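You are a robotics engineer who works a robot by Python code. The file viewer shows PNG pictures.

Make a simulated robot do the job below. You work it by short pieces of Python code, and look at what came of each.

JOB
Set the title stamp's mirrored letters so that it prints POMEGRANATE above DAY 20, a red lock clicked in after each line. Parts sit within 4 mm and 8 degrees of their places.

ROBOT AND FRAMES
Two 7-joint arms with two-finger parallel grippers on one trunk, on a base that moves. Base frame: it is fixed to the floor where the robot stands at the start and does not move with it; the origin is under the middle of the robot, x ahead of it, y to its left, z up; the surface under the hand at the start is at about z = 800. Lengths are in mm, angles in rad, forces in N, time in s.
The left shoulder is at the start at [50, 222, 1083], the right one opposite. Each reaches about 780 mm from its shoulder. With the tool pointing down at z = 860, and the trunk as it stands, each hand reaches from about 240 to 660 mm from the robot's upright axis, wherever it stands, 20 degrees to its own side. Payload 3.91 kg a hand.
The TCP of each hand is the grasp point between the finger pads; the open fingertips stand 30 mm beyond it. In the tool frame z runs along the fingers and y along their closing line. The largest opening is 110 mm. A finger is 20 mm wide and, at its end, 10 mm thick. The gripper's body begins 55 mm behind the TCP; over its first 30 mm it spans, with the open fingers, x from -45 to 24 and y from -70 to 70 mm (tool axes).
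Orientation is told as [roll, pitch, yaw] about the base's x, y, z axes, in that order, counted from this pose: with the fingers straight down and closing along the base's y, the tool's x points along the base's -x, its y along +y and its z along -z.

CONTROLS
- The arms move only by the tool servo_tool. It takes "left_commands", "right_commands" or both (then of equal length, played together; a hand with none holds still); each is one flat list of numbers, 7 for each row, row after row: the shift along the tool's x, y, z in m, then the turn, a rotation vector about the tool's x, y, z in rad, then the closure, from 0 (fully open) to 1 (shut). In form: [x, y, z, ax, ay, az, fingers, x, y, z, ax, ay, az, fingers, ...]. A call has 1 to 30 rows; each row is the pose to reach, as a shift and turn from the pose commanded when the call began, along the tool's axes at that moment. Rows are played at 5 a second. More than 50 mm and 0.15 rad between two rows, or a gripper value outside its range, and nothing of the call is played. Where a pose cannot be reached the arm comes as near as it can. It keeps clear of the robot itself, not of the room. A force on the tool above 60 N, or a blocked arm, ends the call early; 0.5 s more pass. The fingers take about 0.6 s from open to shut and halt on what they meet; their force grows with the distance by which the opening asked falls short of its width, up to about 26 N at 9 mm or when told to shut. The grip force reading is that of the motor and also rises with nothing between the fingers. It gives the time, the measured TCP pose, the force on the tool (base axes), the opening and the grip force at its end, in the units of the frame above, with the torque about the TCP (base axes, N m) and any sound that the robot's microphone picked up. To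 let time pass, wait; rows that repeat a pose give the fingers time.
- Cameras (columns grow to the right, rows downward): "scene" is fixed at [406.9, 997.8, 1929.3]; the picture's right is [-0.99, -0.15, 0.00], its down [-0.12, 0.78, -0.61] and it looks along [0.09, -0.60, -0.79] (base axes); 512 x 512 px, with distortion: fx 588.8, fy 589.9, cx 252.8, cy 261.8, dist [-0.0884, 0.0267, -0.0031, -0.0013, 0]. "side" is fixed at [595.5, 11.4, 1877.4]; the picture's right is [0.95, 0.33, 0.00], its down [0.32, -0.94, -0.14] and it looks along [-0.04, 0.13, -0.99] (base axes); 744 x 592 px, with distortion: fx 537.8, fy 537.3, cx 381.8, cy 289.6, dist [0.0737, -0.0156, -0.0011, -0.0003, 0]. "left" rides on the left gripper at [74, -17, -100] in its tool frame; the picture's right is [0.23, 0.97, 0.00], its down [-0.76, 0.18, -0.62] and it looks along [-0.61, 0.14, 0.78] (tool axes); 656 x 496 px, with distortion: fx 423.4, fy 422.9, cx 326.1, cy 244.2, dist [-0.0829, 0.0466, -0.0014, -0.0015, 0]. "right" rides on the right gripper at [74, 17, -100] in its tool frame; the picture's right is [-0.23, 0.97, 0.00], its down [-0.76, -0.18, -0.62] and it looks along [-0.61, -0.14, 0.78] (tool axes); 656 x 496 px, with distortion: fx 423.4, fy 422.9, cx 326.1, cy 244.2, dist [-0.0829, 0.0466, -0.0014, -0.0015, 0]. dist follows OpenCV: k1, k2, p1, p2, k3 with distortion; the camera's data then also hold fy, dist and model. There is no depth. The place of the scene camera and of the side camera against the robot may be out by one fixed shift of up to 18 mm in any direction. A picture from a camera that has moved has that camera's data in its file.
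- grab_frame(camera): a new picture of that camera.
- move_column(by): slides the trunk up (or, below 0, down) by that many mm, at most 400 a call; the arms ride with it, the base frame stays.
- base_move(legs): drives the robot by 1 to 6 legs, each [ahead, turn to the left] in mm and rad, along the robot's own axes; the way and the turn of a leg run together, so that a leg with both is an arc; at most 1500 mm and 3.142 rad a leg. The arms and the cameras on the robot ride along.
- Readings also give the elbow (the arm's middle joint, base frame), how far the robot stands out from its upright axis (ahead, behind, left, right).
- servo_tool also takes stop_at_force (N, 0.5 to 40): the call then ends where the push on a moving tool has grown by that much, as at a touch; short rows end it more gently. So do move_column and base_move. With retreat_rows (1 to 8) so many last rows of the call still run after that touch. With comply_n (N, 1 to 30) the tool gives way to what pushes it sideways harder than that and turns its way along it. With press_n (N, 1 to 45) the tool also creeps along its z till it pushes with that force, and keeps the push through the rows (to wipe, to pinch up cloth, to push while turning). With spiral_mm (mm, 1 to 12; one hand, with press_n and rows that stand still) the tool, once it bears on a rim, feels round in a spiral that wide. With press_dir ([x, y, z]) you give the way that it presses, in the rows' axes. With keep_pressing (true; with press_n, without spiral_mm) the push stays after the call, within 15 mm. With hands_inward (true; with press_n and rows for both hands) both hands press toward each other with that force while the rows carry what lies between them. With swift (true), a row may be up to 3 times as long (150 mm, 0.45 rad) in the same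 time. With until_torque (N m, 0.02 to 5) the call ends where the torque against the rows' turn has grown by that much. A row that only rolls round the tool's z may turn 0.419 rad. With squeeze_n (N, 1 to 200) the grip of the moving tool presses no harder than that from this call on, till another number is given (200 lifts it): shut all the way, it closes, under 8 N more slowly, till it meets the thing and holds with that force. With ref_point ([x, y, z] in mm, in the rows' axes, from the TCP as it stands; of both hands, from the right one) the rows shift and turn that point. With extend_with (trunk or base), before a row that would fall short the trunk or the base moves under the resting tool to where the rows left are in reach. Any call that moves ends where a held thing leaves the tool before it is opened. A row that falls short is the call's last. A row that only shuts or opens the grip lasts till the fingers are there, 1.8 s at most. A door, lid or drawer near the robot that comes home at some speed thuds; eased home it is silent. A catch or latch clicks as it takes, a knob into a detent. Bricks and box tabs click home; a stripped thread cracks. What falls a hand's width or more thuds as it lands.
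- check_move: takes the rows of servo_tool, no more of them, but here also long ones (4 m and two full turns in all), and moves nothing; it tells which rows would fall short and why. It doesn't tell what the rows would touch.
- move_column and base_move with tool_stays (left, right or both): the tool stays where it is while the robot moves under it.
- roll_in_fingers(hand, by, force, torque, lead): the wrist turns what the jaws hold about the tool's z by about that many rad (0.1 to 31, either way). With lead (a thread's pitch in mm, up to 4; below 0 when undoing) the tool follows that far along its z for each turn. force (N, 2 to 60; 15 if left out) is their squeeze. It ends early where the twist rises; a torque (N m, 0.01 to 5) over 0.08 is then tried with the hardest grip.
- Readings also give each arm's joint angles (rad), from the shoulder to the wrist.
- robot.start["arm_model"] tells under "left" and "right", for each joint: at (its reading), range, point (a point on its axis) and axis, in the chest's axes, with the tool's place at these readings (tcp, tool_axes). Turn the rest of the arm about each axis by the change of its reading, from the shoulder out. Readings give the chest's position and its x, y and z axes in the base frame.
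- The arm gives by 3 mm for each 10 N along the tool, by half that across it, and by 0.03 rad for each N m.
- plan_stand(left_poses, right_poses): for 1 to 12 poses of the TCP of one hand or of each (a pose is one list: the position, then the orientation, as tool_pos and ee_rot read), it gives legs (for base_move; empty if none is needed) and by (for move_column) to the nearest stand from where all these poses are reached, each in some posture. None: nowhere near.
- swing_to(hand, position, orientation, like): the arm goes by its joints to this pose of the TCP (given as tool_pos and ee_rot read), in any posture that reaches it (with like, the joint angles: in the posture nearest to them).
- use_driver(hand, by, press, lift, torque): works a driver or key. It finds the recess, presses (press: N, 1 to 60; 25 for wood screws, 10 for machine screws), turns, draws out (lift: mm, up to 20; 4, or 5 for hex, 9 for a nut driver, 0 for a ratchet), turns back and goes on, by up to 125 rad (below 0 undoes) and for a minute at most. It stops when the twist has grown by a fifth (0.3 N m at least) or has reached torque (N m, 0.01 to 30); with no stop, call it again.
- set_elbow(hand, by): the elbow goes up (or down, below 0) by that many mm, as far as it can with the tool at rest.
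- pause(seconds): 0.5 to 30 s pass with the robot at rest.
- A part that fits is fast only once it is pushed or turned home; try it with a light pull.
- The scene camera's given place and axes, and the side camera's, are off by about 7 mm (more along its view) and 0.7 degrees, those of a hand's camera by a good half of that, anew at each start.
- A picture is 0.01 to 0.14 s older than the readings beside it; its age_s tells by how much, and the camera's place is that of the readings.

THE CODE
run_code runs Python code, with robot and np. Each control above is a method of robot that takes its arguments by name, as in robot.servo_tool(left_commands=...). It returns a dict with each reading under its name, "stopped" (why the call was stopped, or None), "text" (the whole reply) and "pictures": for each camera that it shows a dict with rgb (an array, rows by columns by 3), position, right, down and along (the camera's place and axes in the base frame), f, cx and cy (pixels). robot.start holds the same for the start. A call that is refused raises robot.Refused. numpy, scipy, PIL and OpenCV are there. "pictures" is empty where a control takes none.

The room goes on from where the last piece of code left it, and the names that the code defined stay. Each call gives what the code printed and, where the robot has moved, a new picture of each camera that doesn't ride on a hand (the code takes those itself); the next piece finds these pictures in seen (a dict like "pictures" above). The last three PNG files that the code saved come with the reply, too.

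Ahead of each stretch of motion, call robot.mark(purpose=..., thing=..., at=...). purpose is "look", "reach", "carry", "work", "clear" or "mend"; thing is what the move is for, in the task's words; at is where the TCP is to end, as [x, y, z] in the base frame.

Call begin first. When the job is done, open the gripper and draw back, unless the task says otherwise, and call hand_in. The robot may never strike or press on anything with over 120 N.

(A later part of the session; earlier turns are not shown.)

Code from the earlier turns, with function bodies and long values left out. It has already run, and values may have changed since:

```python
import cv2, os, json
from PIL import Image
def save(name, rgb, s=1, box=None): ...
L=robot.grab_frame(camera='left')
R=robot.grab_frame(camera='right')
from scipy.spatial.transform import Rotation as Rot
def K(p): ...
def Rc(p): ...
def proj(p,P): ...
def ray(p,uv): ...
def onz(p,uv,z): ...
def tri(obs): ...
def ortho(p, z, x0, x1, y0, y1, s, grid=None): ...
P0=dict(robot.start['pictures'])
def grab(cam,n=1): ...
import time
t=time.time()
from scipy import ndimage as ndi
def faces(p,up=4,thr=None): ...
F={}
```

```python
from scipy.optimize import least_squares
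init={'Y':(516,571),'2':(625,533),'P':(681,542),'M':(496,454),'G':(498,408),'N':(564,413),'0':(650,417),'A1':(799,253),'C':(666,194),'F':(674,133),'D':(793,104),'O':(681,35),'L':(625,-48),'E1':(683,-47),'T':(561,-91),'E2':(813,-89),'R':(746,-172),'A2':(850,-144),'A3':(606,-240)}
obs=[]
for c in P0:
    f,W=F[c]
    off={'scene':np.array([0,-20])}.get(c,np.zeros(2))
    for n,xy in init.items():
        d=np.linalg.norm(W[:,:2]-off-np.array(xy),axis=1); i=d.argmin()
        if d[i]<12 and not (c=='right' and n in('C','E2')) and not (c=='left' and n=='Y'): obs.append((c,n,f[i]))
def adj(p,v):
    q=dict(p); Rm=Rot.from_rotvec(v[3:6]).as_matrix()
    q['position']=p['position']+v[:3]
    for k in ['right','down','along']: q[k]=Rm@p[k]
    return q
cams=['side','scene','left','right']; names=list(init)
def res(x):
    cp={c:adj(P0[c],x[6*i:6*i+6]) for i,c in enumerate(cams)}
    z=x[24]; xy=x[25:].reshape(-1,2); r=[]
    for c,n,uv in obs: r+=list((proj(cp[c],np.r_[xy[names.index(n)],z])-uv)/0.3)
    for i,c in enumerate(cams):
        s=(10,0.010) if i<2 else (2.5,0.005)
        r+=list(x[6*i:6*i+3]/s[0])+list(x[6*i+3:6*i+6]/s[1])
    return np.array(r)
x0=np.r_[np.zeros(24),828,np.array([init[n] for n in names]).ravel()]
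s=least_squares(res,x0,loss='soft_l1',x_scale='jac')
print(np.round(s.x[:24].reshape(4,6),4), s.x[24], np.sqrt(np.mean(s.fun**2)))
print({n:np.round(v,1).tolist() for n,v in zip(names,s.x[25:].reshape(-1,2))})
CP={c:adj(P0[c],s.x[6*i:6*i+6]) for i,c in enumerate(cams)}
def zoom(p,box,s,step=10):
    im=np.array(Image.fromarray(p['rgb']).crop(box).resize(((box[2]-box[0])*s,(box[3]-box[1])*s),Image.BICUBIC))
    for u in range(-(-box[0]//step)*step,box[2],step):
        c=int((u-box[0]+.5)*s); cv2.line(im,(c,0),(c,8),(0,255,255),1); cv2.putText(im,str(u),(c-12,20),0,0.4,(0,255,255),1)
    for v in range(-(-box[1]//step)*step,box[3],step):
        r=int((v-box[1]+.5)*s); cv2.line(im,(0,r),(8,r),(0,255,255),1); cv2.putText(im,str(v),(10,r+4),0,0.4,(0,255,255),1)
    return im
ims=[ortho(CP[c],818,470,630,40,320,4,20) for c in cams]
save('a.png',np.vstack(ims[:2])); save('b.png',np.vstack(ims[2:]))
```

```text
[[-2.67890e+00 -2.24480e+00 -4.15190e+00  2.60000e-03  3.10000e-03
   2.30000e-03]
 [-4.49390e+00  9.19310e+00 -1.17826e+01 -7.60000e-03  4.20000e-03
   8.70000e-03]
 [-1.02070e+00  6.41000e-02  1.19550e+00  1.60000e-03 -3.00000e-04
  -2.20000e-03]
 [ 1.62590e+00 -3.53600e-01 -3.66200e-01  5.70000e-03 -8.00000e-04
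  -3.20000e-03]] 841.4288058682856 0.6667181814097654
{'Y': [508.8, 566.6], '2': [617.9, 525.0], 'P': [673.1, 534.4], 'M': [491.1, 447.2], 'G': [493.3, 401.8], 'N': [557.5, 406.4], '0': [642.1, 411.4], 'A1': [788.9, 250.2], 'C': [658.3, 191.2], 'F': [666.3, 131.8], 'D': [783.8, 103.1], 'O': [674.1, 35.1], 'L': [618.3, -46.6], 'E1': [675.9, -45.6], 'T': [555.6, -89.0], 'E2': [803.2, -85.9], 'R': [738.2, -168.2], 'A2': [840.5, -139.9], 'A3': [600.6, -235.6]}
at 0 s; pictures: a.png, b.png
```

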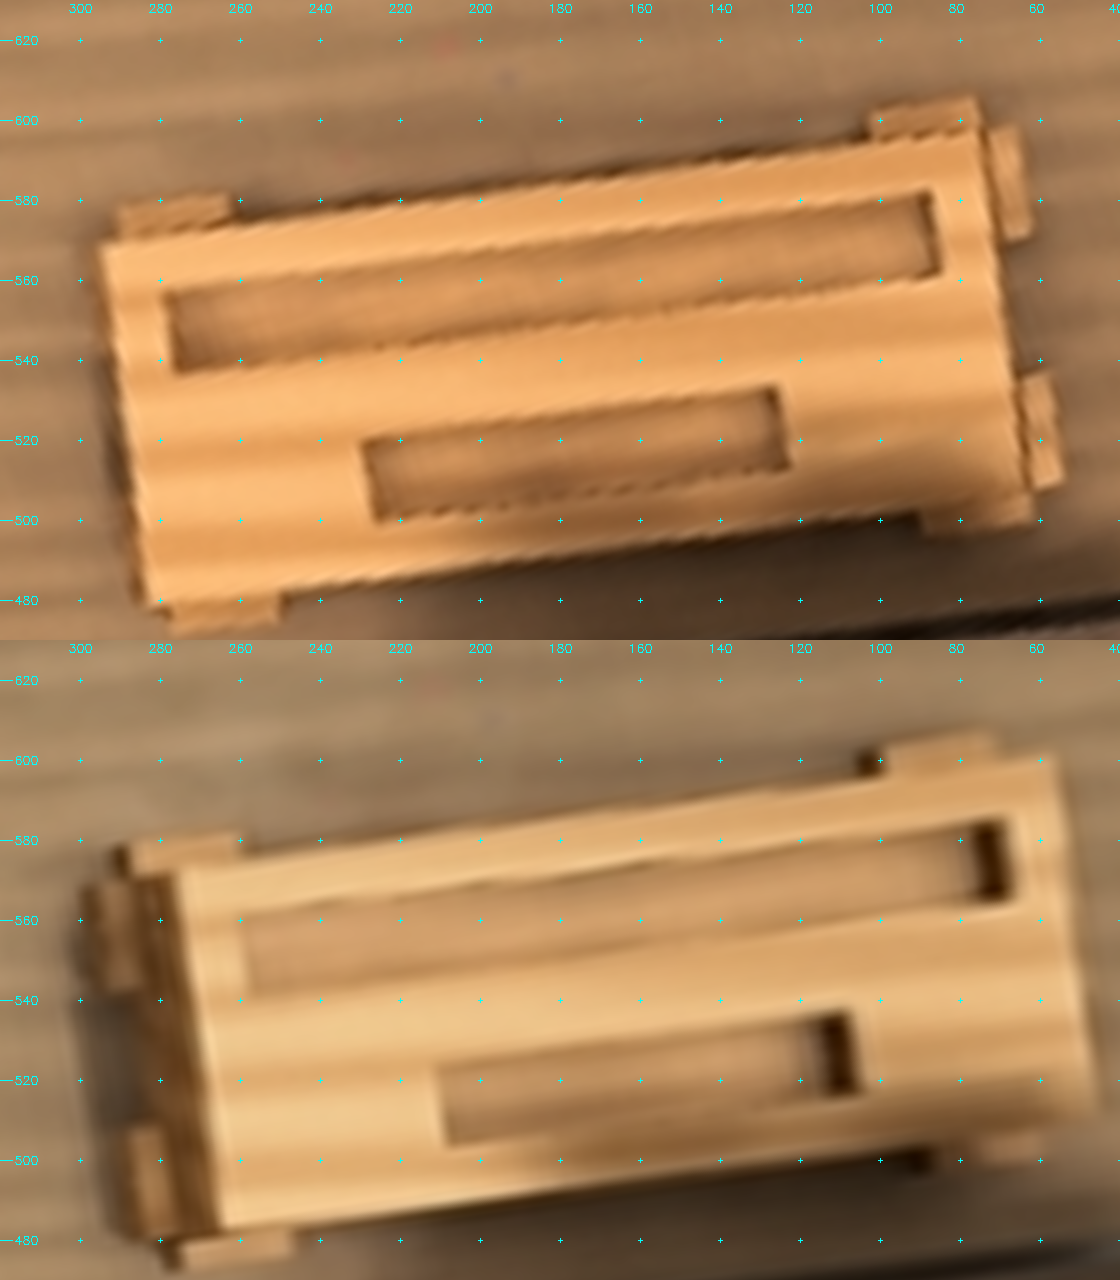

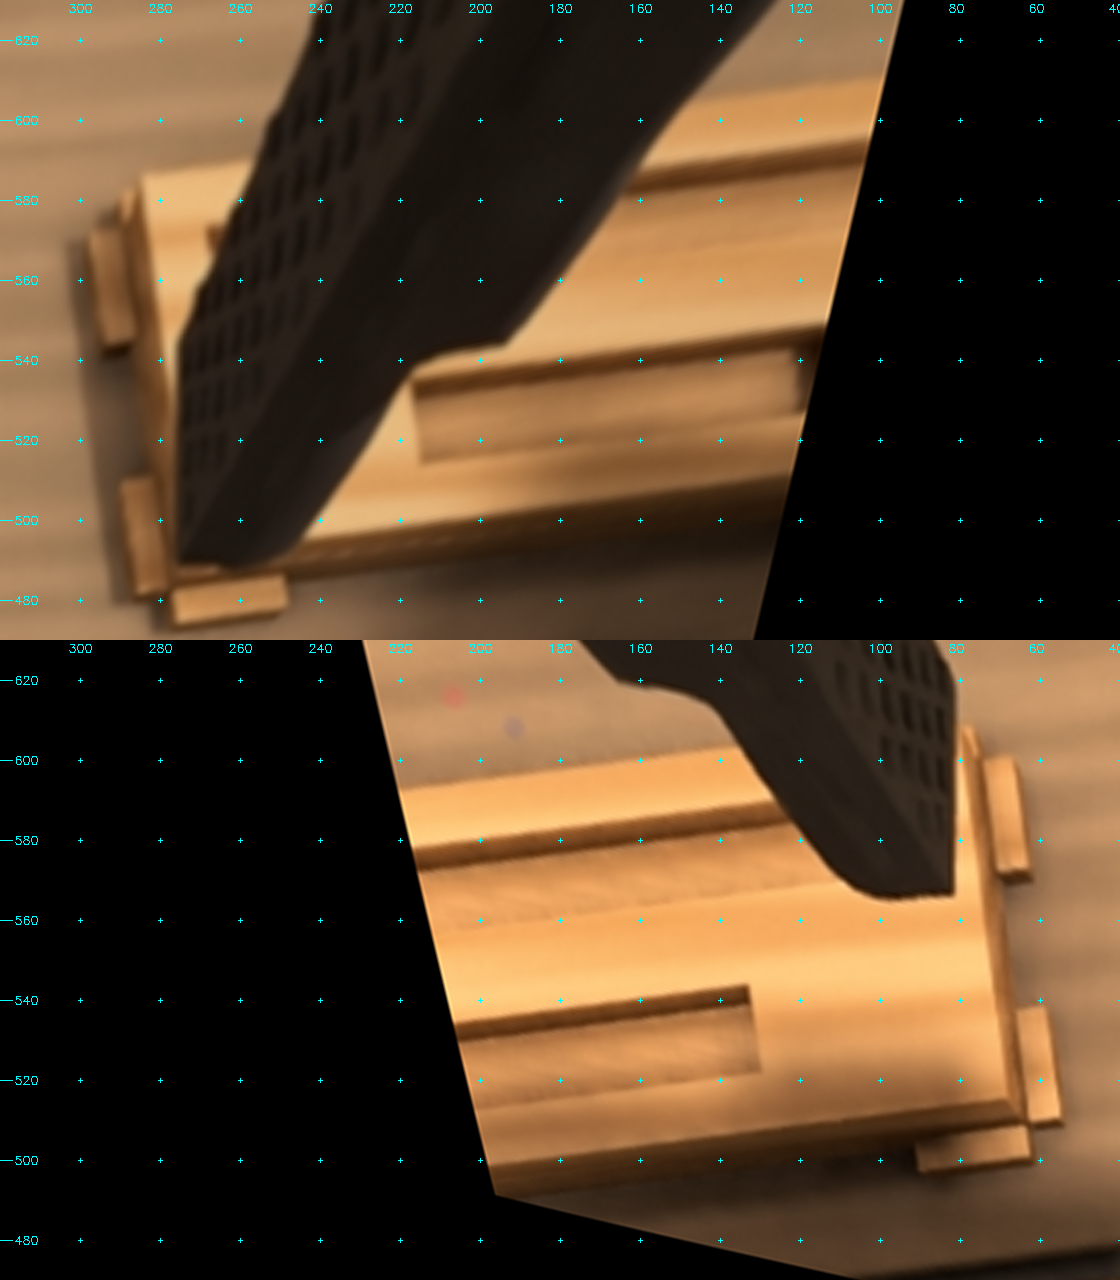

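```python
def T(z,**kw):
    return tri([(CP[c],proj(CP[c],np.r_[v,z])) for c,v in kw.items()])
print(T(818,side=(520.3,229.5),scene=(523.5,211),left=(535,217.5)))
print(T(818,side=(499.5,226.5),scene=(503.5,208),left=(514,214.7)))
print(T(818,side=(533.5,125.5),scene=(537,107.5),right=(544,132.7)))
print(T(818,side=(513,122.5),scene=(516,104.5),right=(522,129.8)))
print('outer',T(818,side=(569.5,295),scene=(573,276),left=(586,284.5)))
print('dot',T(818,side=(611,193.5),right=(608,191.5)))
print('mat corner', tri([(CP['side'],(393,65.5)),(CP['scene'],(280.3,453.5)),(CP['left'],(531.3,126))]))
print('mat corner', tri([(CP['side'],(298.3,496.3)),(CP['scene'],(281,146)),(CP['right'],(103,165))]))
ims=[ortho(CP[c],841,430,720,370,630,3,20) for c in ['side','scene','left']]
save('a.png',np.hstack(ims[:2])); save('b.png',ims[2])
save('c.png',np.vstack([ortho(CP[c],841,530,870,-260,280,2.5,20) for c in ['side','right']]))
```

```text
(array([521.66393198, 225.8295332 , 838.10165346]), [array([ 0.1, -0.3]), array([-0.2,  0.1]), array([-0.8, -0.5])])
(array([501.68736653, 223.02661351, 838.21977172]), [array([ 0.3, -0.3]), array([-0. ,  0.1]), array([-1. , -0.7])])
(array([534.7378702 , 123.40719872, 837.77575954]), [array([ 0.1, -0. ]), array([-0. , -0.1]), array([ 0.1, -0.4])])
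(array([514.25703864, 120.54929104, 837.72581361]), [array([-0.1, -0.1]), array([-0.1, -0.1]), array([-0.2, -0.1])])
outer (array([569.90857261, 289.67872612, 838.45385318]), [array([ 0. , -0.1]), array([-0.,  0.]), array([-0.2, -0.1])])
dot (array([610.99831171, 194.42240232, 813.33705117]), [array([-0. , -0.1]), array([-0.1,  0. ])])
mat corner (array([408.14925486, 602.84660205, 811.82540904]), [array([-0.2,  0.3]), array([-0.1,  0.1]), array([0.5, 0.4])])
mat corner (array([ 522.03486567, -271.28364793,  811.6940528 ]), [array([-0.3, -0.2]), array([-0. ,  0.4]), array([-0.8,  1.4])])
at 0 s; pictures: a.png, b.png, c.png
```

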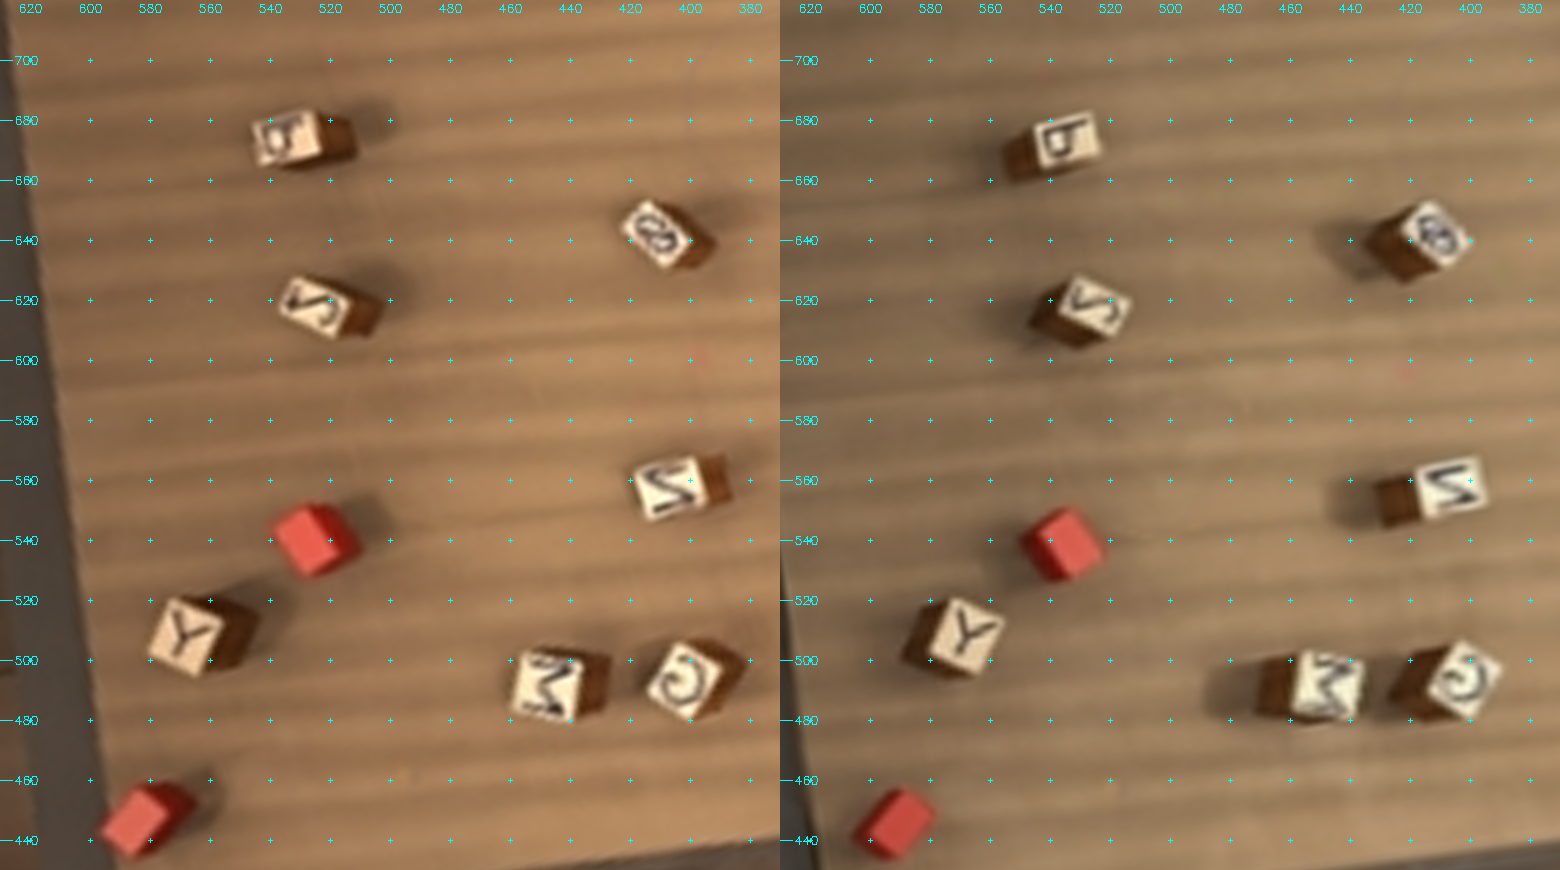

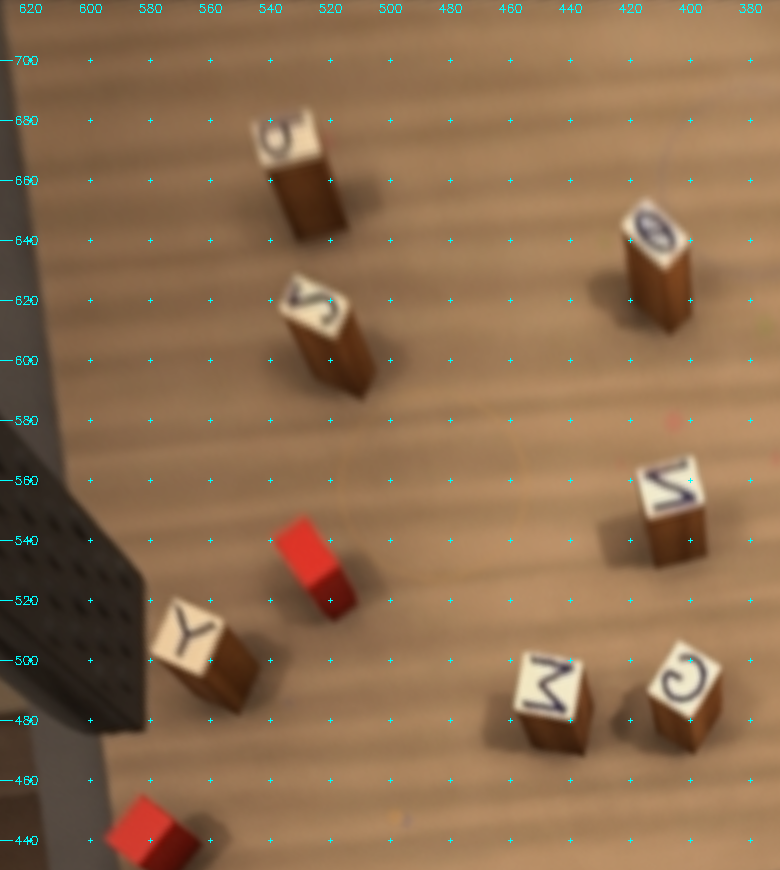

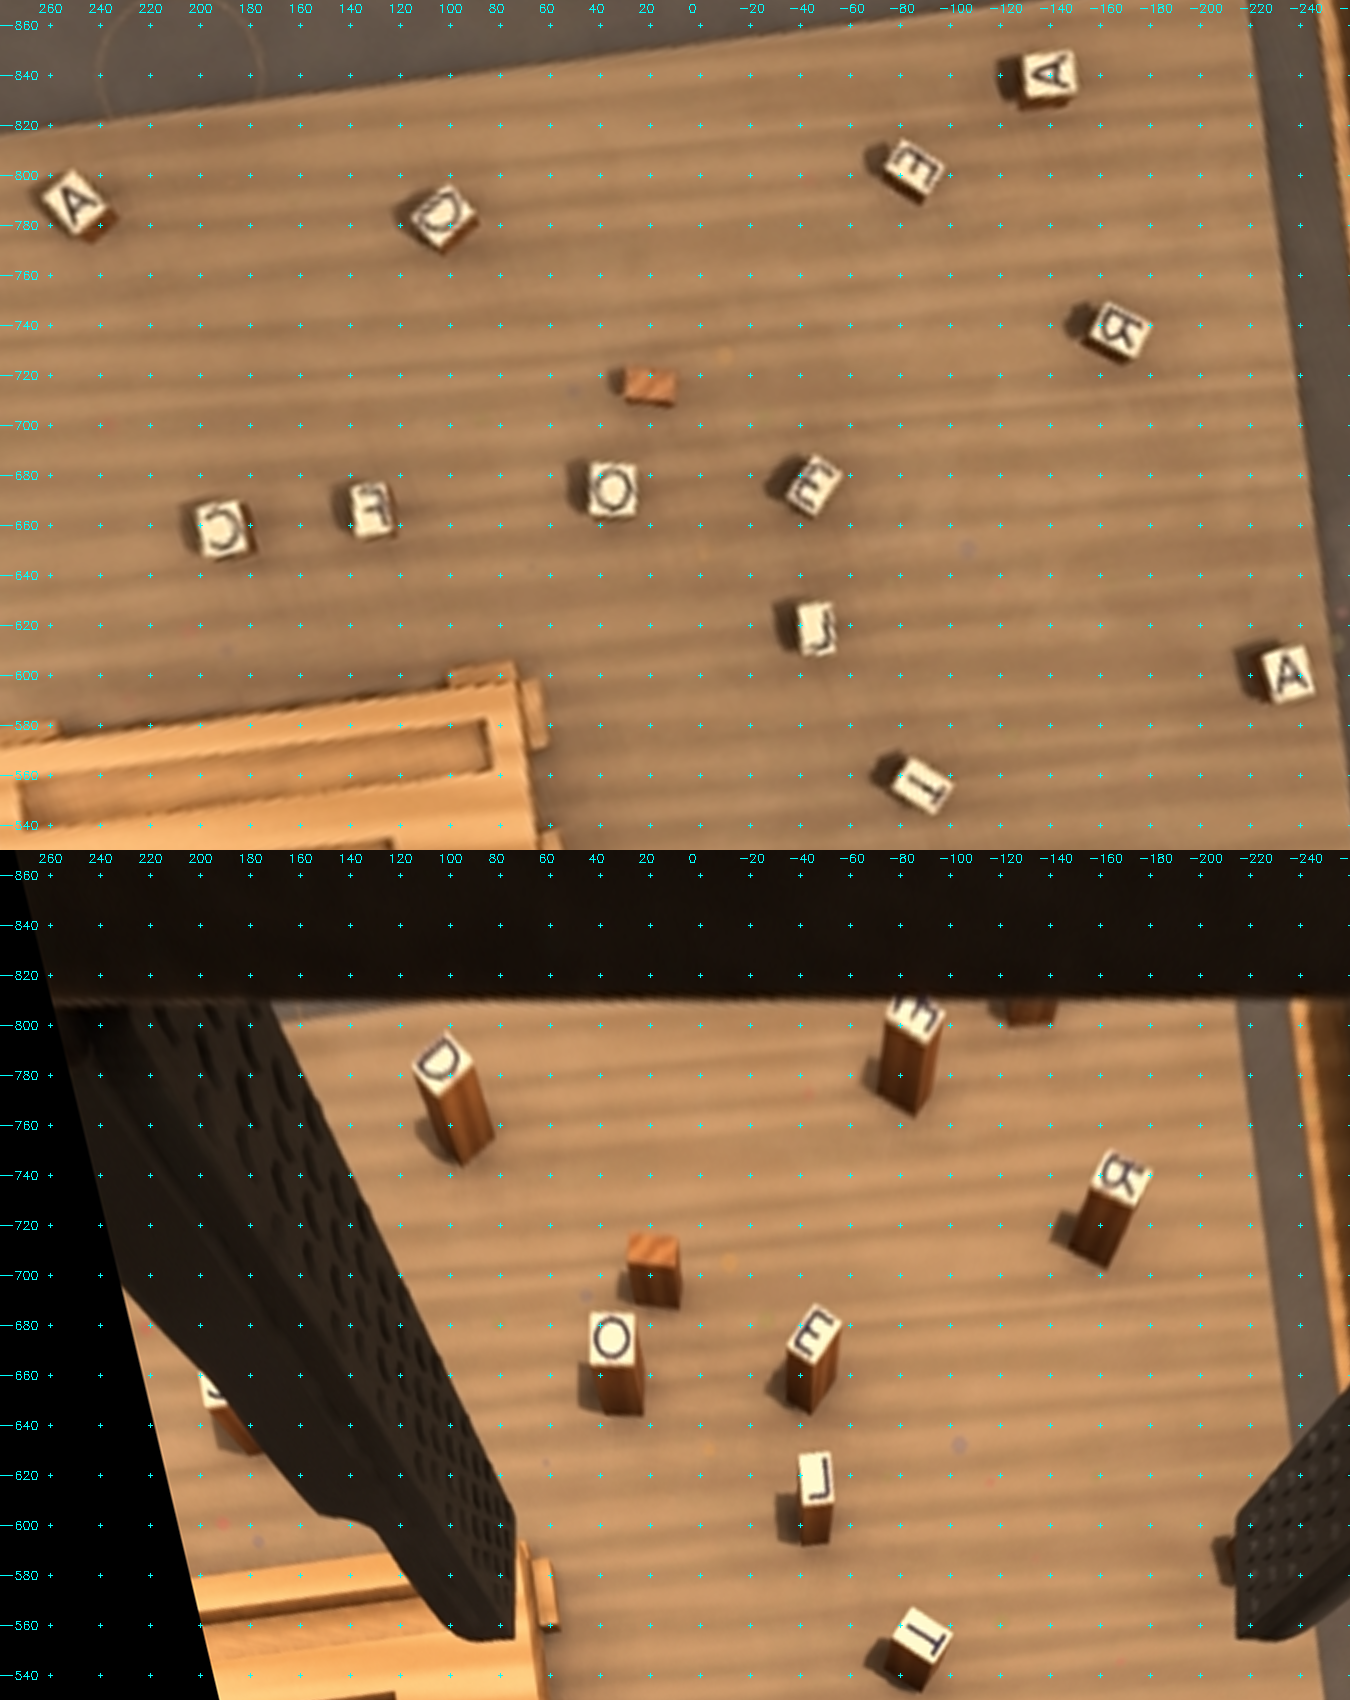

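```python
def bright(rgb,g=0.5): return (255*(rgb/255.)**g).astype(np.uint8)
for z in (60,100): print('wheel', z, onz(CP['side'],[(265,274),(262,262),(262,290),(235,352)],z))
print(tri([(CP['side'],(236,271)),(CP['scene'],(427,412))]))
q=dict(CP['left']); q['rgb']=bright(q['rgb']); save('a.png',zoom(q,(0,0,656,200),2,50))
q=dict(CP['right']); q['rgb']=bright(q['rgb']); save('b.png',zoom(q,(0,0,656,260),2,50))
q=dict(CP['scene']); q['rgb']=bright(q['rgb'],.7); save('c.png',zoom(q,(0,120,512,512),3,50))
```

```text
wheel 60 [[ 111.80745339  168.64136319   60.        ]
 [  87.39657126  204.18844317   60.        ]
 [ 121.89432002  113.80221225   60.        ]
 [ 112.58958959 -110.54088042   60.        ]]
wheel 100 [[ 122.41854667  165.12311994  100.        ]
 [  98.54616522  199.88603627  100.        ]
 [ 132.28289843  111.49371305  100.        ]
 [ 123.18342907 -107.90040219  100.        ]]
(array([-11.82563481, 139.28197682, 100.62053083]), [array([-11.9,  -3. ]), array([-11.9,   1.2])])
at 0 s; pictures: a.png, b.png, c.png
```

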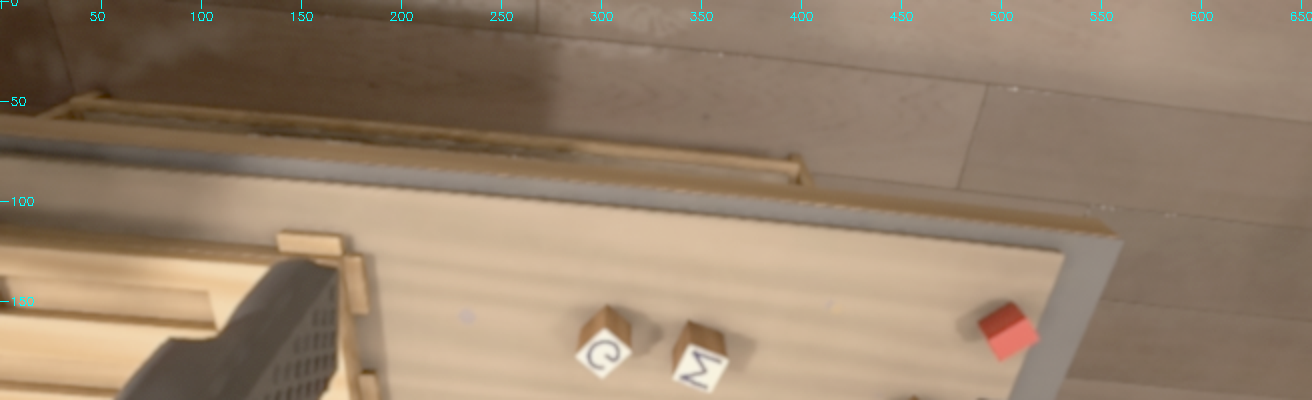

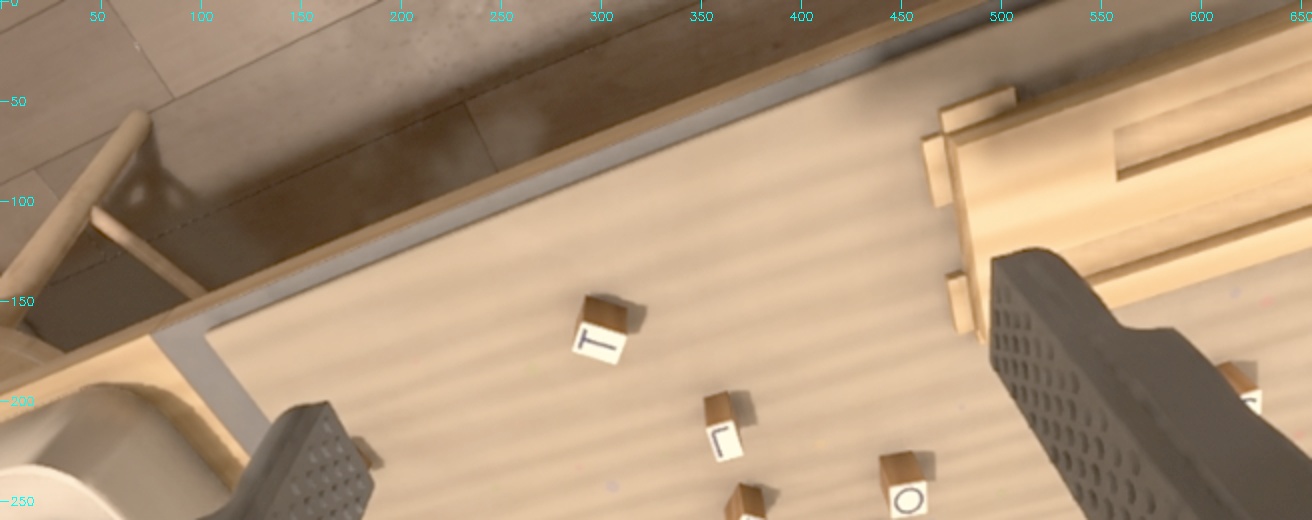

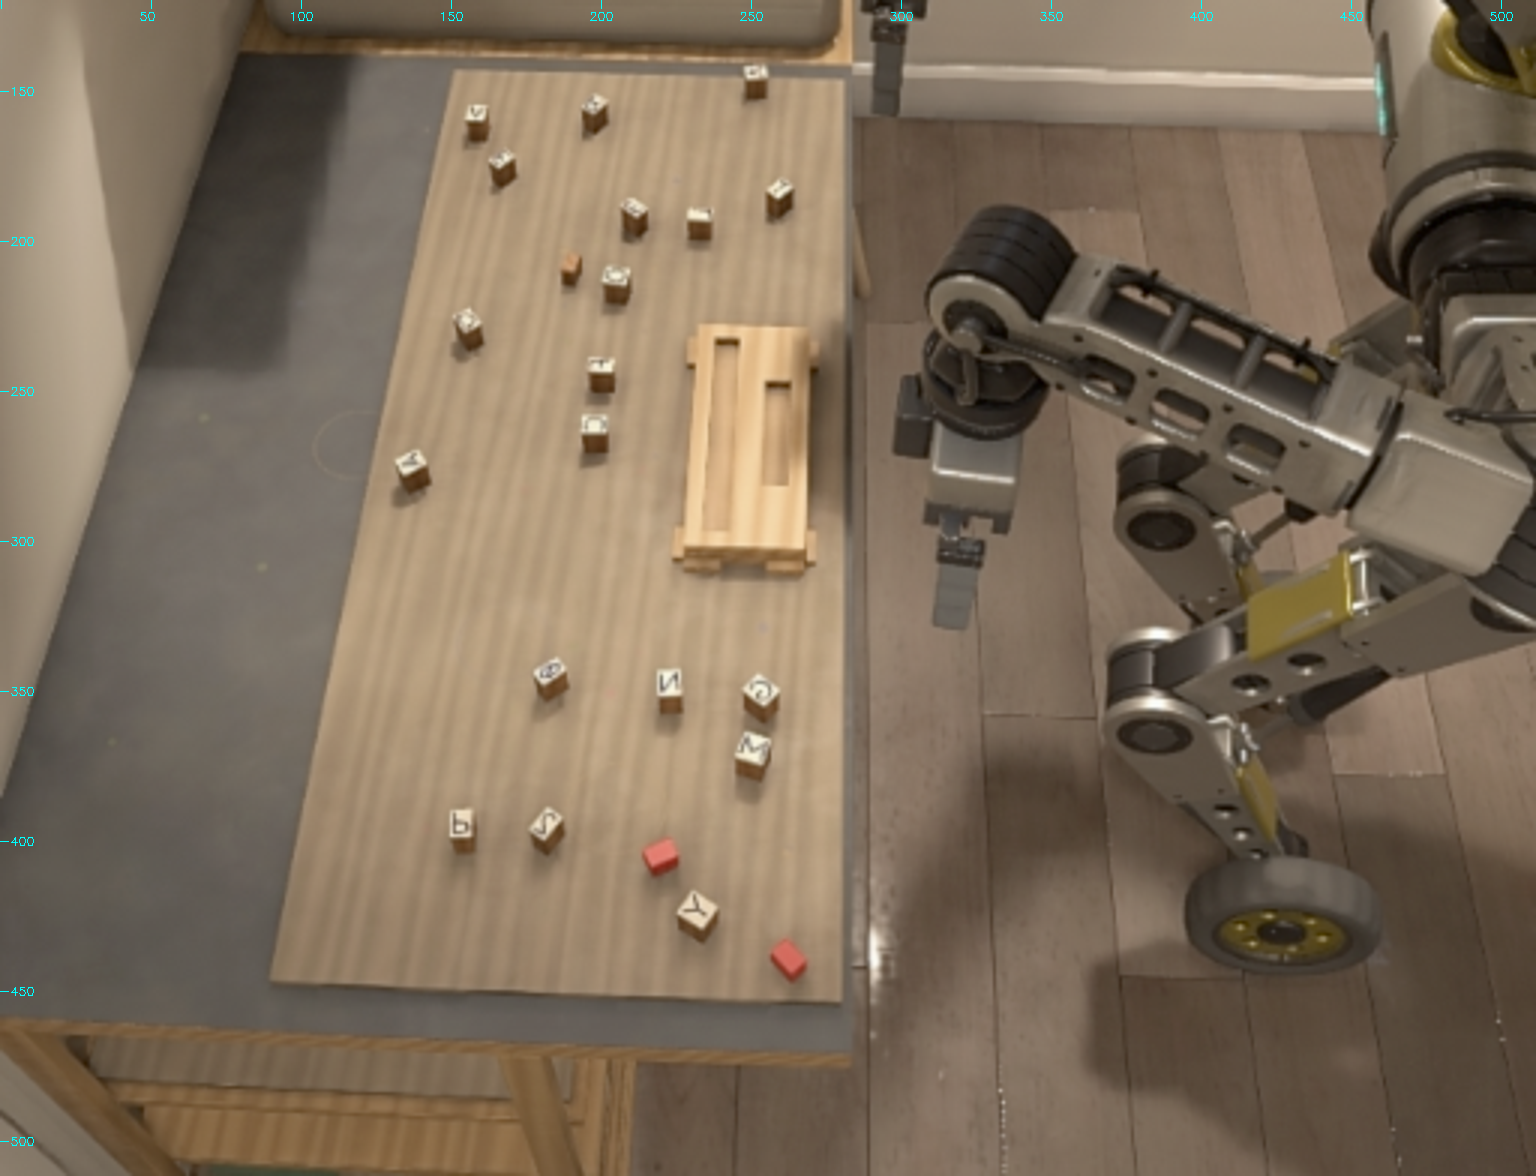

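```python
print('knee',tri([(CP['side'],(240,272)),(CP['scene'],(385,347))]))
for z in (300,400,500): print('knee front',z,onz(CP['side'],[(265,274)],z),onz(CP['scene'],[(367,350)],z))
for z in (0,100,200,300,400,500,600): print(z,np.round(onz(CP['left'],[(398,78),(45,47)],z)[:,:2]).tolist(),np.round(onz(CP['scene'],[(211,480),(209,510)],z)[:,:2]).tolist())
print('leg',onz(CP['right'],[(70,60)],0),onz(CP['scene'],[(289,218)],0))
print('table edge',onz(CP['left'],[(560,119),(20,66)],810),onz(CP['right'],[(77,167),(500,3)],810))
def toolR(yaw): return Rot.from_euler('z',yaw).as_matrix()@np.diag([-1.,1,-1])
TH={'P':100,'2':-118,'0':45,'N':100,'Y':-24,'M':-97,'G':-35,'K1':30,'K2':-50,'A1':45,'D':-48,'O':0,'E1':-33,'E2':62,'T':-120,'R':60,'A2':97,'A3':14,'S':88}
XY={n:v for n,v in zip(names,s.x[25:].reshape(-1,2))}
XY.update(K1=np.array([540,529.]),K2=np.array([445,587.]),S=np.array([716,20.]))
lp=[[*XY[n],858,0,0,np.radians(TH[n]-90)] for n in ['P','2','0','N','Y','M','G','K1','K2','A1']]+[[560,90,870,0,0,np.radians(-83)],[545,260,870,0,0,np.radians(-83)]]
rp=[[*XY[n],858,0,0,np.radians(TH[n]+90)] for n in ['D','O','E1','E2','T','R','A2','A3','S']]+[[560,90,870,0,0,np.radians(97)],[545,260,870,0,0,np.radians(97)]]
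r=robot.plan_stand(left_poses=[[float(a) for a in p] for p in lp],right_poses=[[float(a) for a in p] for p in rp]); print(r['text'])
```

```text
knee (array([153.99929126, 117.30506227, 456.06164858]), [array([0.5, 0. ]), array([ 0.5, -0.1])])
knee front 300 [[175.47401311 147.53190366 300.        ]] [[185.16858383  42.59492456 300.        ]]
knee front 400 [[202.00174633 138.73629552 400.        ]] [[198.59889029 102.21704564 400.        ]]
knee front 500 [[228.52947954 129.94068739 500.        ]] [[212.02919675 161.83916672 500.        ]]
0 [[605.0, 655.0], [733.0, -286.0]] [[622.0, 430.0], [609.0, 525.0]]
100 [[580.0, 632.0], [696.0, -230.0]] [[611.0, 460.0], [599.0, 550.0]]
200 [[554.0, 609.0], [659.0, -173.0]] [[599.0, 490.0], [588.0, 575.0]]
300 [[528.0, 585.0], [623.0, -117.0]] [[588.0, 520.0], [577.0, 600.0]]
400 [[502.0, 562.0], [586.0, -61.0]] [[576.0, 550.0], [566.0, 625.0]]
500 [[476.0, 539.0], [550.0, -4.0]] [[565.0, 581.0], [555.0, 651.0]]
600 [[451.0, 516.0], [513.0, 52.0]] [[553.0, 611.0], [545.0, 676.0]]
leg [[ 525.84895179 -751.40106367    0.        ]] [[ 513.88613042 -746.31984783    0.        ]]
table edge [[395.65955485 626.33320475 810.        ]
 [457.4877217  146.46867709 810.        ]] [[ 517.33882263 -296.17197355  810.        ]
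 [ 469.69308649   87.84046802  810.        ]]
legs: [[0.0, 0.244], [309.2, 0.0], [0.0, 0.017]]
by: -200.0
at 0 s; pictures: scene, side
```

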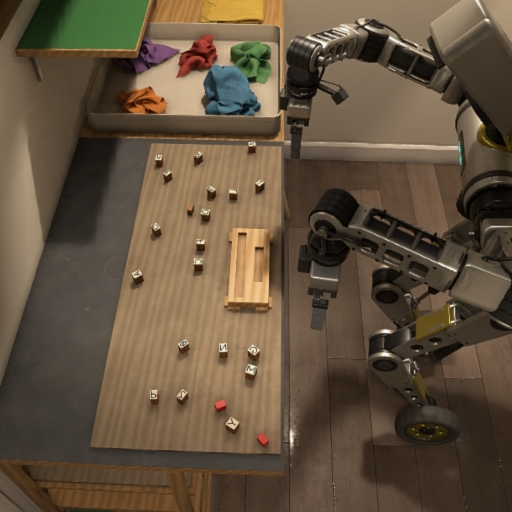

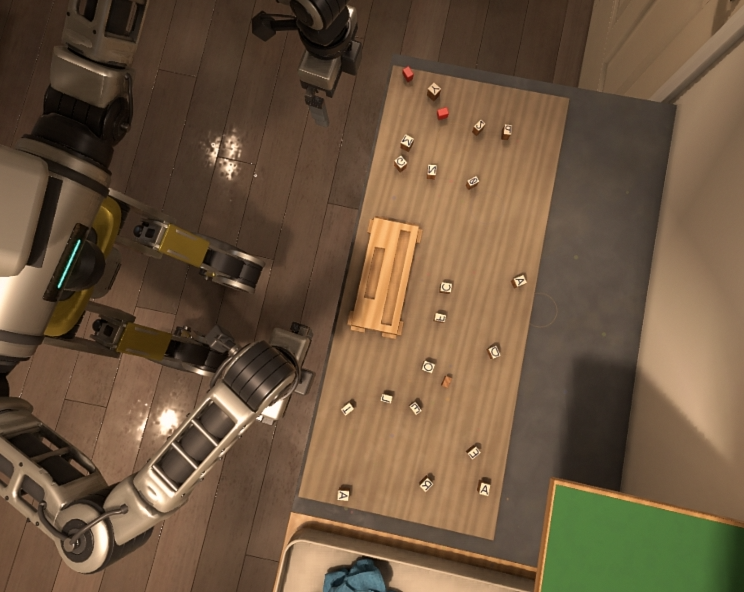

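```python
print('chest front',tri([(CP['side'],(72,262)),(CP['scene'],(460,152))]))
for z in (700,800,900,1000): print(z,onz(CP['side'],[(103,272),(120,215)],z).round().tolist(),onz(CP['scene'],[(456,200)],z).round())
AM=robot.start['arm_model']
def rv(a,t):
    a=np.asarray(a,float); a=a/np.linalg.norm(a); Kx=np.array([[0,-a[2],a[1]],[a[2],0,-a[0]],[-a[1],a[0],0]])
    return np.eye(3)+np.sin(t)*Kx+(1-np.cos(t))*Kx@Kx
def fk(h,q):
    m=AM[h]; Rm=np.eye(3); t=np.zeros(3); pts=[]; axs=[]
    for i in range(7):
        p=np.array(m['point'][i]); a=np.array(m['axis'][i])
        pts.append(Rm@p+t); axs.append(Rm@a)
        Ri=rv(a,q[i]-m['at'][i]); t=Rm@(p-Ri@p)+t; Rm=Rm@Ri
    return Rm@np.array(m['tcp'])+t, Rm@np.array(m['tool_axes']).T, np.array(pts), np.array(axs)
def ik(h,p,Rt,q0,it=60,null=0.05):
    q=np.array(q0,float); rg=np.array(AM[h]['range']); mid=rg.mean(1); hw=(rg[:,1]-rg[:,0])/2
    for k in range(it):
        x,Rm,pts,axs=fk(h,q)
        e=np.r_[(p-x)/300,Rot.from_matrix(Rt@Rm.T).as_rotvec()]
        J=np.r_[np.cross(axs,x-pts).T/300,axs.T]
        Jp=J.T@np.linalg.inv(J@J.T+1e-3*np.eye(6))
        u=(q-mid)/hw; dq=Jp@e
        if k<it-8: dq+=(np.eye(7)-Jp@J)@(-null*u**5*5)
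        dq*=min(1,0.3/np.abs(dq).max()); q=np.clip(q+dq,rg[:,0],rg[:,1])
    x,Rm,pts,axs=fk(h,q)
    return q,np.linalg.norm(p-x),np.linalg.norm(Rot.from_matrix(Rt@Rm.T).as_rotvec()),pts
def chest(st,p,yaw):
    Rz=rv([0,0,1],-st[2]); return Rz@(np.array(p,float)-np.array([st[0],st[1],st[3]])), toolR(yaw-st[2])
def survey(st):
    for h,ns in (('left',['P','2','0','N','Y','M','G','K1','K2','A1','D','O','s0','s1','s2']),('right',['D','O','E1','E2','T','R','A2','A3','S','s0','s1','s2'])):
        for n in ns:
            p={'s0':[565,95,872],'s1':[545,260,872],'s2':[510,215,872]}.get(n) or [*XY[n],858]
            q=np.array(AM[h]['at']); pp,Rt=chest(st,p,st[2]+(0 if h=='left' else 1.0))
            q,e,er,pts=ik(h,pp,Rt,q)
            y0=np.degrees(st[2]+(0 if h=='left' else 1.0))
            print(h,n,q.round(2),round(e,1),'elbow',pts[3].round(),'j7=0 at yaw',round(y0+np.degrees(q[6])*(-1 if h=='left' else 1)),'TH',TH.get(n,7))
survey((250,140,np.radians(7),1083))
```

```text
chest front (array([ 115.00210144,    2.65150327, 1089.73824575]), [array([-1.7, -0.3]), array([-0.9,  0.4])])
700 [[-49.0, 1.0, 700.0], [-65.0, 131.0, 700.0]] [[   2. -257.  700.]]
800 [[6.0, 2.0, 800.0], [-9.0, 121.0, 800.0]] [[  34. -153.  800.]]
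900 [[60.0, 3.0, 900.0], [47.0, 110.0, 900.0]] [[ 67. -50. 900.]]
1000 [[115.0, 3.0, 1000.0], [104.0, 100.0, 1000.0]] [[ 100.   54. 1000.]]
left P [-0.98  2.31  0.55  1.61  2.   -1.04  0.45] 0.0 elbow [233. 435. 103.] j7=0 at yaw -19 TH 100
left 2 [-0.82  2.2   0.44  1.86  1.88 -1.02  0.58] 0.0 elbow [194. 459. 111.] j7=0 at yaw -27 TH -118
left 0 [-1.    2.44  0.69  1.9   1.88 -1.01  0.91] 0.0 elbow [256. 405. 114.] j7=0 at yaw -45 TH 45
left N [-0.84  2.32  0.56  2.25  1.72 -0.96  1.13] 0.0 elbow [218. 434. 127.] j7=0 at yaw -58 TH 100
left Y [ 0.03  1.81 -0.31  2.16  1.63 -1.21  0.54] 0.0 elbow [ 67. 513.  66.] j7=0 at yaw -24 TH -24
left M [-0.55  2.05  0.25  2.45  1.58 -1.04  1.07] 0.0 elbow [140. 484. 111.] j7=0 at yaw -54 TH -97
left G [-0.73  2.22  0.46  2.49  1.58 -0.97  1.29] 0.0 elbow [189. 453. 128.] j7=0 at yaw -67 TH -35
left K1 [-0.49  1.96  0.17  2.15  1.69 -1.1   0.67] 0.0 elbow [122. 496.  93.] j7=0 at yaw -32 TH 30
left K2 [-0.76  1.1   0.84  2.28  1.33 -1.81  0.34] 0.0 elbow [-24. 494. -97.] j7=0 at yaw -12 TH -50
left A1 [-1.15  2.57  1.04  1.29  1.98 -1.17  0.93] 190.2 elbow [291. 370.  96.] j7=0 at yaw -46 TH 45
left D [-1.15  2.57  1.14  1.35  1.93 -1.15  1.25] 302.0 elbow [291. 369.  98.] j7=0 at yaw -65 TH -48
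left O [-1.15  2.57  1.23  1.67  1.81 -1.13  1.67] 294.0 elbow [290. 369.  99.] j7=0 at yaw -88 TH 0
left s0 [-1.15  2.57  1.27  2.01  1.73 -1.16  1.88] 189.4 elbow [290. 368. 100.] j7=0 at yaw -101 TH 7
left s1 [-1.15  2.57  1.1   2.24  1.69 -1.15  1.63] 22.3 elbow [291. 369.  97.] j7=0 at yaw -86 TH 7
left s2 [-1.15  2.57  1.19  2.3   1.66 -1.16  1.86] 63.2 elbow [290. 369.  99.] j7=0 at yaw -100 TH 7
right D [ 1.56  0.38 -1.67  1.29 -1.55  1.47 -3.  ] 0.1 elbow [ 333. -315.   -5.] j7=0 at yaw -108 TH -48
right O [ 1.61  0.75 -1.74  1.93 -1.59  1.43 -2.96] 0.0 elbow [ 281. -411.    6.] j7=0 at yaw -106 TH 0
right E1 [ 1.6   1.01 -1.73  1.99 -1.61  1.44 -3.  ] 0.0 elbow [ 226. -463.    2.] j7=0 at yaw -108 TH -33
right E2 [ 1.55  0.82 -1.65  1.38 -1.57  1.47 -3.  ] 0.2 elbow [ 268. -426.   -7.] j7=0 at yaw -108 TH 62
right T [ 1.38  1.38 -1.54  2.47 -1.71  1.51 -3.  ] 0.0 elbow [ 126. -510.  -14.] j7=0 at yaw -108 TH -120
right R [ 1.53  1.16 -1.64  1.67 -1.6   1.47 -3.  ] 0.2 elbow [ 187. -487.   -6.] j7=0 at yaw -108 TH 60
right A2 [ 1.52  0.79 -1.61  1.11 -1.57  1.49 -3.  ] 0.3 elbow [ 273. -420.  -11.] j7=0 at yaw -108 TH 97
right A3 [ 1.09  1.69 -1.25  2.13 -1.61  1.4  -3.  ] 0.2 elbow [  38. -520.   14.] j7=0 at yaw -108 TH 14
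right S [ 1.6   0.74 -1.72  1.77 -1.58  1.44 -3.  ] 0.0 elbow [ 282. -409.    4.] j7=0 at yaw -108 TH 88
right s0 [ 1.69  0.57 -1.77  2.23 -1.57  1.4  -2.49] 0.0 elbow [ 309. -368.   27.] j7=0 at yaw -79 TH 7
right s1 [ 1.69 -0.02 -1.74  1.78 -1.49  1.38 -2.37] 0.0 elbow [ 346. -198.   32.] j7=0 at yaw -71 TH 7
right s2 [ 1.73  0.08 -1.76  2.03 -1.51  1.35 -2.22] 0.0 elbow [ 345. -228.   42.] j7=0 at yaw -63 TH 7
at 0 s; pictures: none, as the robot has not moved
```

```python
print('green shelf corner',tri([(CP['side'],(552,479)),(CP['scene'],(137,50))]))
print('tray',tri([(CP['side'],(290,528)),(CP['scene'],(279,118))]))
SEED={'left':[1.5,0.9,-1.6,1.8,1.6,-1.4,0.3],'right':[1.6,0.7,-1.6,1.8,-1.55,1.45,-1]}
def survey(st):
    for h,ns in (('left',['P','2','0','N','Y','M','G','K1','K2','A1','D','s0','s1','s2']),('right',['D','O','E1','E2','T','R','A2','A3','S','s0','s1','s2'])):
        for n in ns:
            p={'s0':[565,95,872],'s1':[545,260,872],'s2':[510,215,872]}.get(n) or [*XY[n],858]
            yw=np.radians(TH.get(n,7)-90)
            pp,Rt=chest(st,p,st[2]+(0 if h=='left' else -1.4))
            q,e,er,pts=ik(h,pp,Rt,SEED[h])
            y0=np.degrees(st[2]+(0 if h=='left' else -1.4)); c=y0+np.degrees(q[6])*(-1 if h=='left' else 1)
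            print(h,n,q.round(2),round(e,1),'elbow',pts[3].round(),'yaw range',round(c-172),round(c+172),'want',round(np.degrees(yw)))
print(fk('left',[0,0,0,0,0,0,0])[2].round(), fk('right',[0,0,0,0,0,0,0])[2].round())
survey((250,130,np.radians(7),1083))
```

```text
green shelf corner (array([ 816.77545774,  -48.18380494, 1225.23477756]), [array([-0.5, -0.1]), array([-0.3, -0.1])])
tray (array([ 533.65807345, -304.58184433,  884.41701217]), [array([0.8, 0.1]), array([ 0.5, -0.1])])
[[  50.  158.    0.]
 [  50.  222.    0.]
 [  50.  222.  -89.]
 [  70.  222. -298.]
 [  50.  222. -390.]
 [  50.  222. -586.]
 [  50.  222. -641.]] [[  50. -158.    0.]
 [  50. -222.    0.]
 [  50. -222.  -89.]
 [  70. -222. -298.]
 [  50. -222. -390.]
 [  50. -222. -586.]
 [  50. -222. -641.]]
left P [ 1.46  1.07 -1.53  1.59  1.52 -1.51  0.51] 0.0 elbow [209. 474. -17.] yaw range -194 150 want 10
left 2 [ 1.41  1.23 -1.49  1.84  1.5  -1.52  0.61] 0.0 elbow [167. 496. -18.] yaw range -200 144 want -208
left 0 [ 1.51  0.95 -1.61  1.89  1.51 -1.5   0.95] 0.0 elbow [239. 453. -13.] yaw range -219 125 want -45
left N [ 1.46  1.14 -1.58  2.24  1.46 -1.51  1.1 ] 0.0 elbow [191. 484. -17.] yaw range -228 116 want 10
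left Y [ 1.09  1.64 -1.24  2.13  1.52 -1.43  0.5 ] 0.0 elbow [ 50. 520.   7.] yaw range -194 150 want -114
left M [ 1.24  1.45 -1.39  2.44  1.44 -1.51  0.99] 0.0 elbow [104. 515. -15.] yaw range -222 122 want -187
left G [ 1.37  1.28 -1.52  2.48  1.42 -1.53  1.2 ] 0.0 elbow [153. 502. -20.] yaw range -234 110 want -125
left K1 [ 1.24  1.48 -1.35  2.12  1.49 -1.49  0.64] 0.0 elbow [ 95. 517. -11.] yaw range -202 142 want -60
left K2 [ 0.96  1.92 -1.23  2.25  1.57 -1.26  0.36] 0.0 elbow [-14. 509.  53.] yaw range -186 158 want -140
left A1 [ 1.51  0.18 -1.58  1.04  1.53 -1.52  0.85] 0.0 elbow [346. 257. -19.] yaw range -214 130 want -45
left D [ 1.48 -0.29 -1.51  0.59  1.45 -1.54  0.88] 0.0 elbow [328. 118. -25.] yaw range -216 128 want -138
left s0 [ 1.65  0.03 -1.71  1.81  1.62 -1.42  1.78] 0.0 elbow [347. 210.  21.] yaw range -267 77 want -83
left s1 [ 1.64  0.62 -1.72  2.25  1.55 -1.45  1.62] 0.0 elbow [303. 379.  15.] yaw range -258 86 want -83
left s2 [ 1.68  0.44 -1.75  2.29  1.56 -1.41  1.85] 0.0 elbow [326. 332.  26.] yaw range -271 73 want -83
right D [ 1.59  0.35 -1.72  1.27 -1.51  1.44 -0.83] 0.0 elbow [ 336. -306.    2.] yaw range -293 51 want -138
right O [ 1.6   0.72 -1.73  1.92 -1.59  1.43 -0.55] 0.0 elbow [ 286. -404.    5.] yaw range -276 68 want -90
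right E1 [ 1.55  0.98 -1.67  1.99 -1.63  1.47 -0.73] 0.0 elbow [ 232. -458.   -6.] yaw range -287 57 want -123
right E2 [ 1.56  0.8  -1.67  1.38 -1.56  1.46 -1.16] 0.0 elbow [ 272. -421.   -4.] yaw range -312 32 want -28
right T [ 1.36  1.33 -1.51  2.47 -1.71  1.52 -0.61] 0.0 elbow [ 137. -507.  -17.] yaw range -280 64 want -210
right R [ 1.5   1.14 -1.59  1.68 -1.61  1.49 -1.21] 0.0 elbow [ 191. -485.  -11.] yaw range -314 30 want -30
right A2 [ 1.54  0.78 -1.65  1.12 -1.54  1.47 -1.4 ] 0.0 elbow [ 276. -416.   -8.] yaw range -326 18 want 7
right A3 [ 1.07  1.67 -1.23  2.15 -1.62  1.41 -1.26] 0.0 elbow [  43. -520.   12.] yaw range -317 27 want -76
right S [ 1.6   0.71 -1.72  1.76 -1.58  1.44 -0.7 ] 0.0 elbow [ 288. -402.    3.] yaw range -285 59 want -2
right s0 [ 1.7   0.54 -1.77  2.21 -1.57  1.39 -0.08] 0.0 elbow [ 314. -357.   29.] yaw range -250 94 want -83
right s1 [ 1.7  -0.05 -1.75  1.74 -1.47  1.36  0.03] 0.0 elbow [ 344. -188.   36.] yaw range -244 100 want -83
right s2 [ 1.74  0.05 -1.77  1.99 -1.49  1.33  0.18] 0.0 elbow [ 345. -218.   45.] yaw range -235 109 want -83
at 0 s; pictures: none, as the robot has not moved
```

```python
from scipy.optimize import fsolve
def arcend(legs,st=(0.9,-2.3,0.002)):
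    x,y,a=st
    for d,t in legs:
        c=d*np.sinc(t/2/np.pi); x+=c*np.cos(a+t/2); y+=c*np.sin(a+t/2); a+=t
    return np.array([x,y,a])
sol=fsolve(lambda v:arcend([(v[0],v[1]),(v[0],v[2])])-np.array([250,130,np.radians(7)]),[150,.8,-.7]); print(sol)
robot.mark(purpose='reach',thing='letter P',at=[573,571,1079])
r=robot.base_move(legs=[[float(sol[0]),float(sol[1])],[float(sol[0]),float(sol[2])]]); print(r['text'])
ST=r
V1={c:grab(c,3) for c in ['left','right']}
save('l.png',V1['left']['rgb'],1.5); save('r.png',V1['right']['rgb'],1.5)
```

```text
[145.47143378   0.91210653  -0.79193348]
clock: 4.9
left_tool_pos: [573.7, 570.8, 1079.3]
left_ee_rot: [-0.001, -0.001, 0.118]
left_wrist_force: [-1.0, 0.0, 0.3]
left_torque: [0.03, 0.01, 0.04]
left_finger_gap: 110.0
left_finger_force: 0.1
left_joint angles: [-0.202, 2.098, 0.421, 1.714, 2.108, -1.662, 0.335]
left_elbow: [292.2, 614.9, 1233.1]
right_tool_pos: [713.7, 140.1, 1059.0]
right_ee_rot: [0.0, 0.001, 0.12]
right_wrist_force: [-1.3, 0.0, -0.7]
right_torque: [0.0, -0.01, 0.05]
right_finger_gap: 110.2
right_finger_force: 0.1
right_joint angles: [1.789, 0.274, -1.328, 1.368, -1.415, 1.904, -1.995]
right_elbow: [610.7, -111.6, 1150.8]
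trunk travel left (down, up): [-325.0, 157.0]
robot x, y, heading: [248.7, 129.4, 0.114]
stands out: [508.0, 293.0, 545.0, 351.0]
chest position: [248.6, 131.1, 1082.5]
chest axes: [[0.9931, 0.1176, 0.0001], [-0.1176, 0.9931, -0.0002], [-0.0002, 0.0002, 1.0]]
at 5 s; pictures: scene, side, l.png, r.png
```

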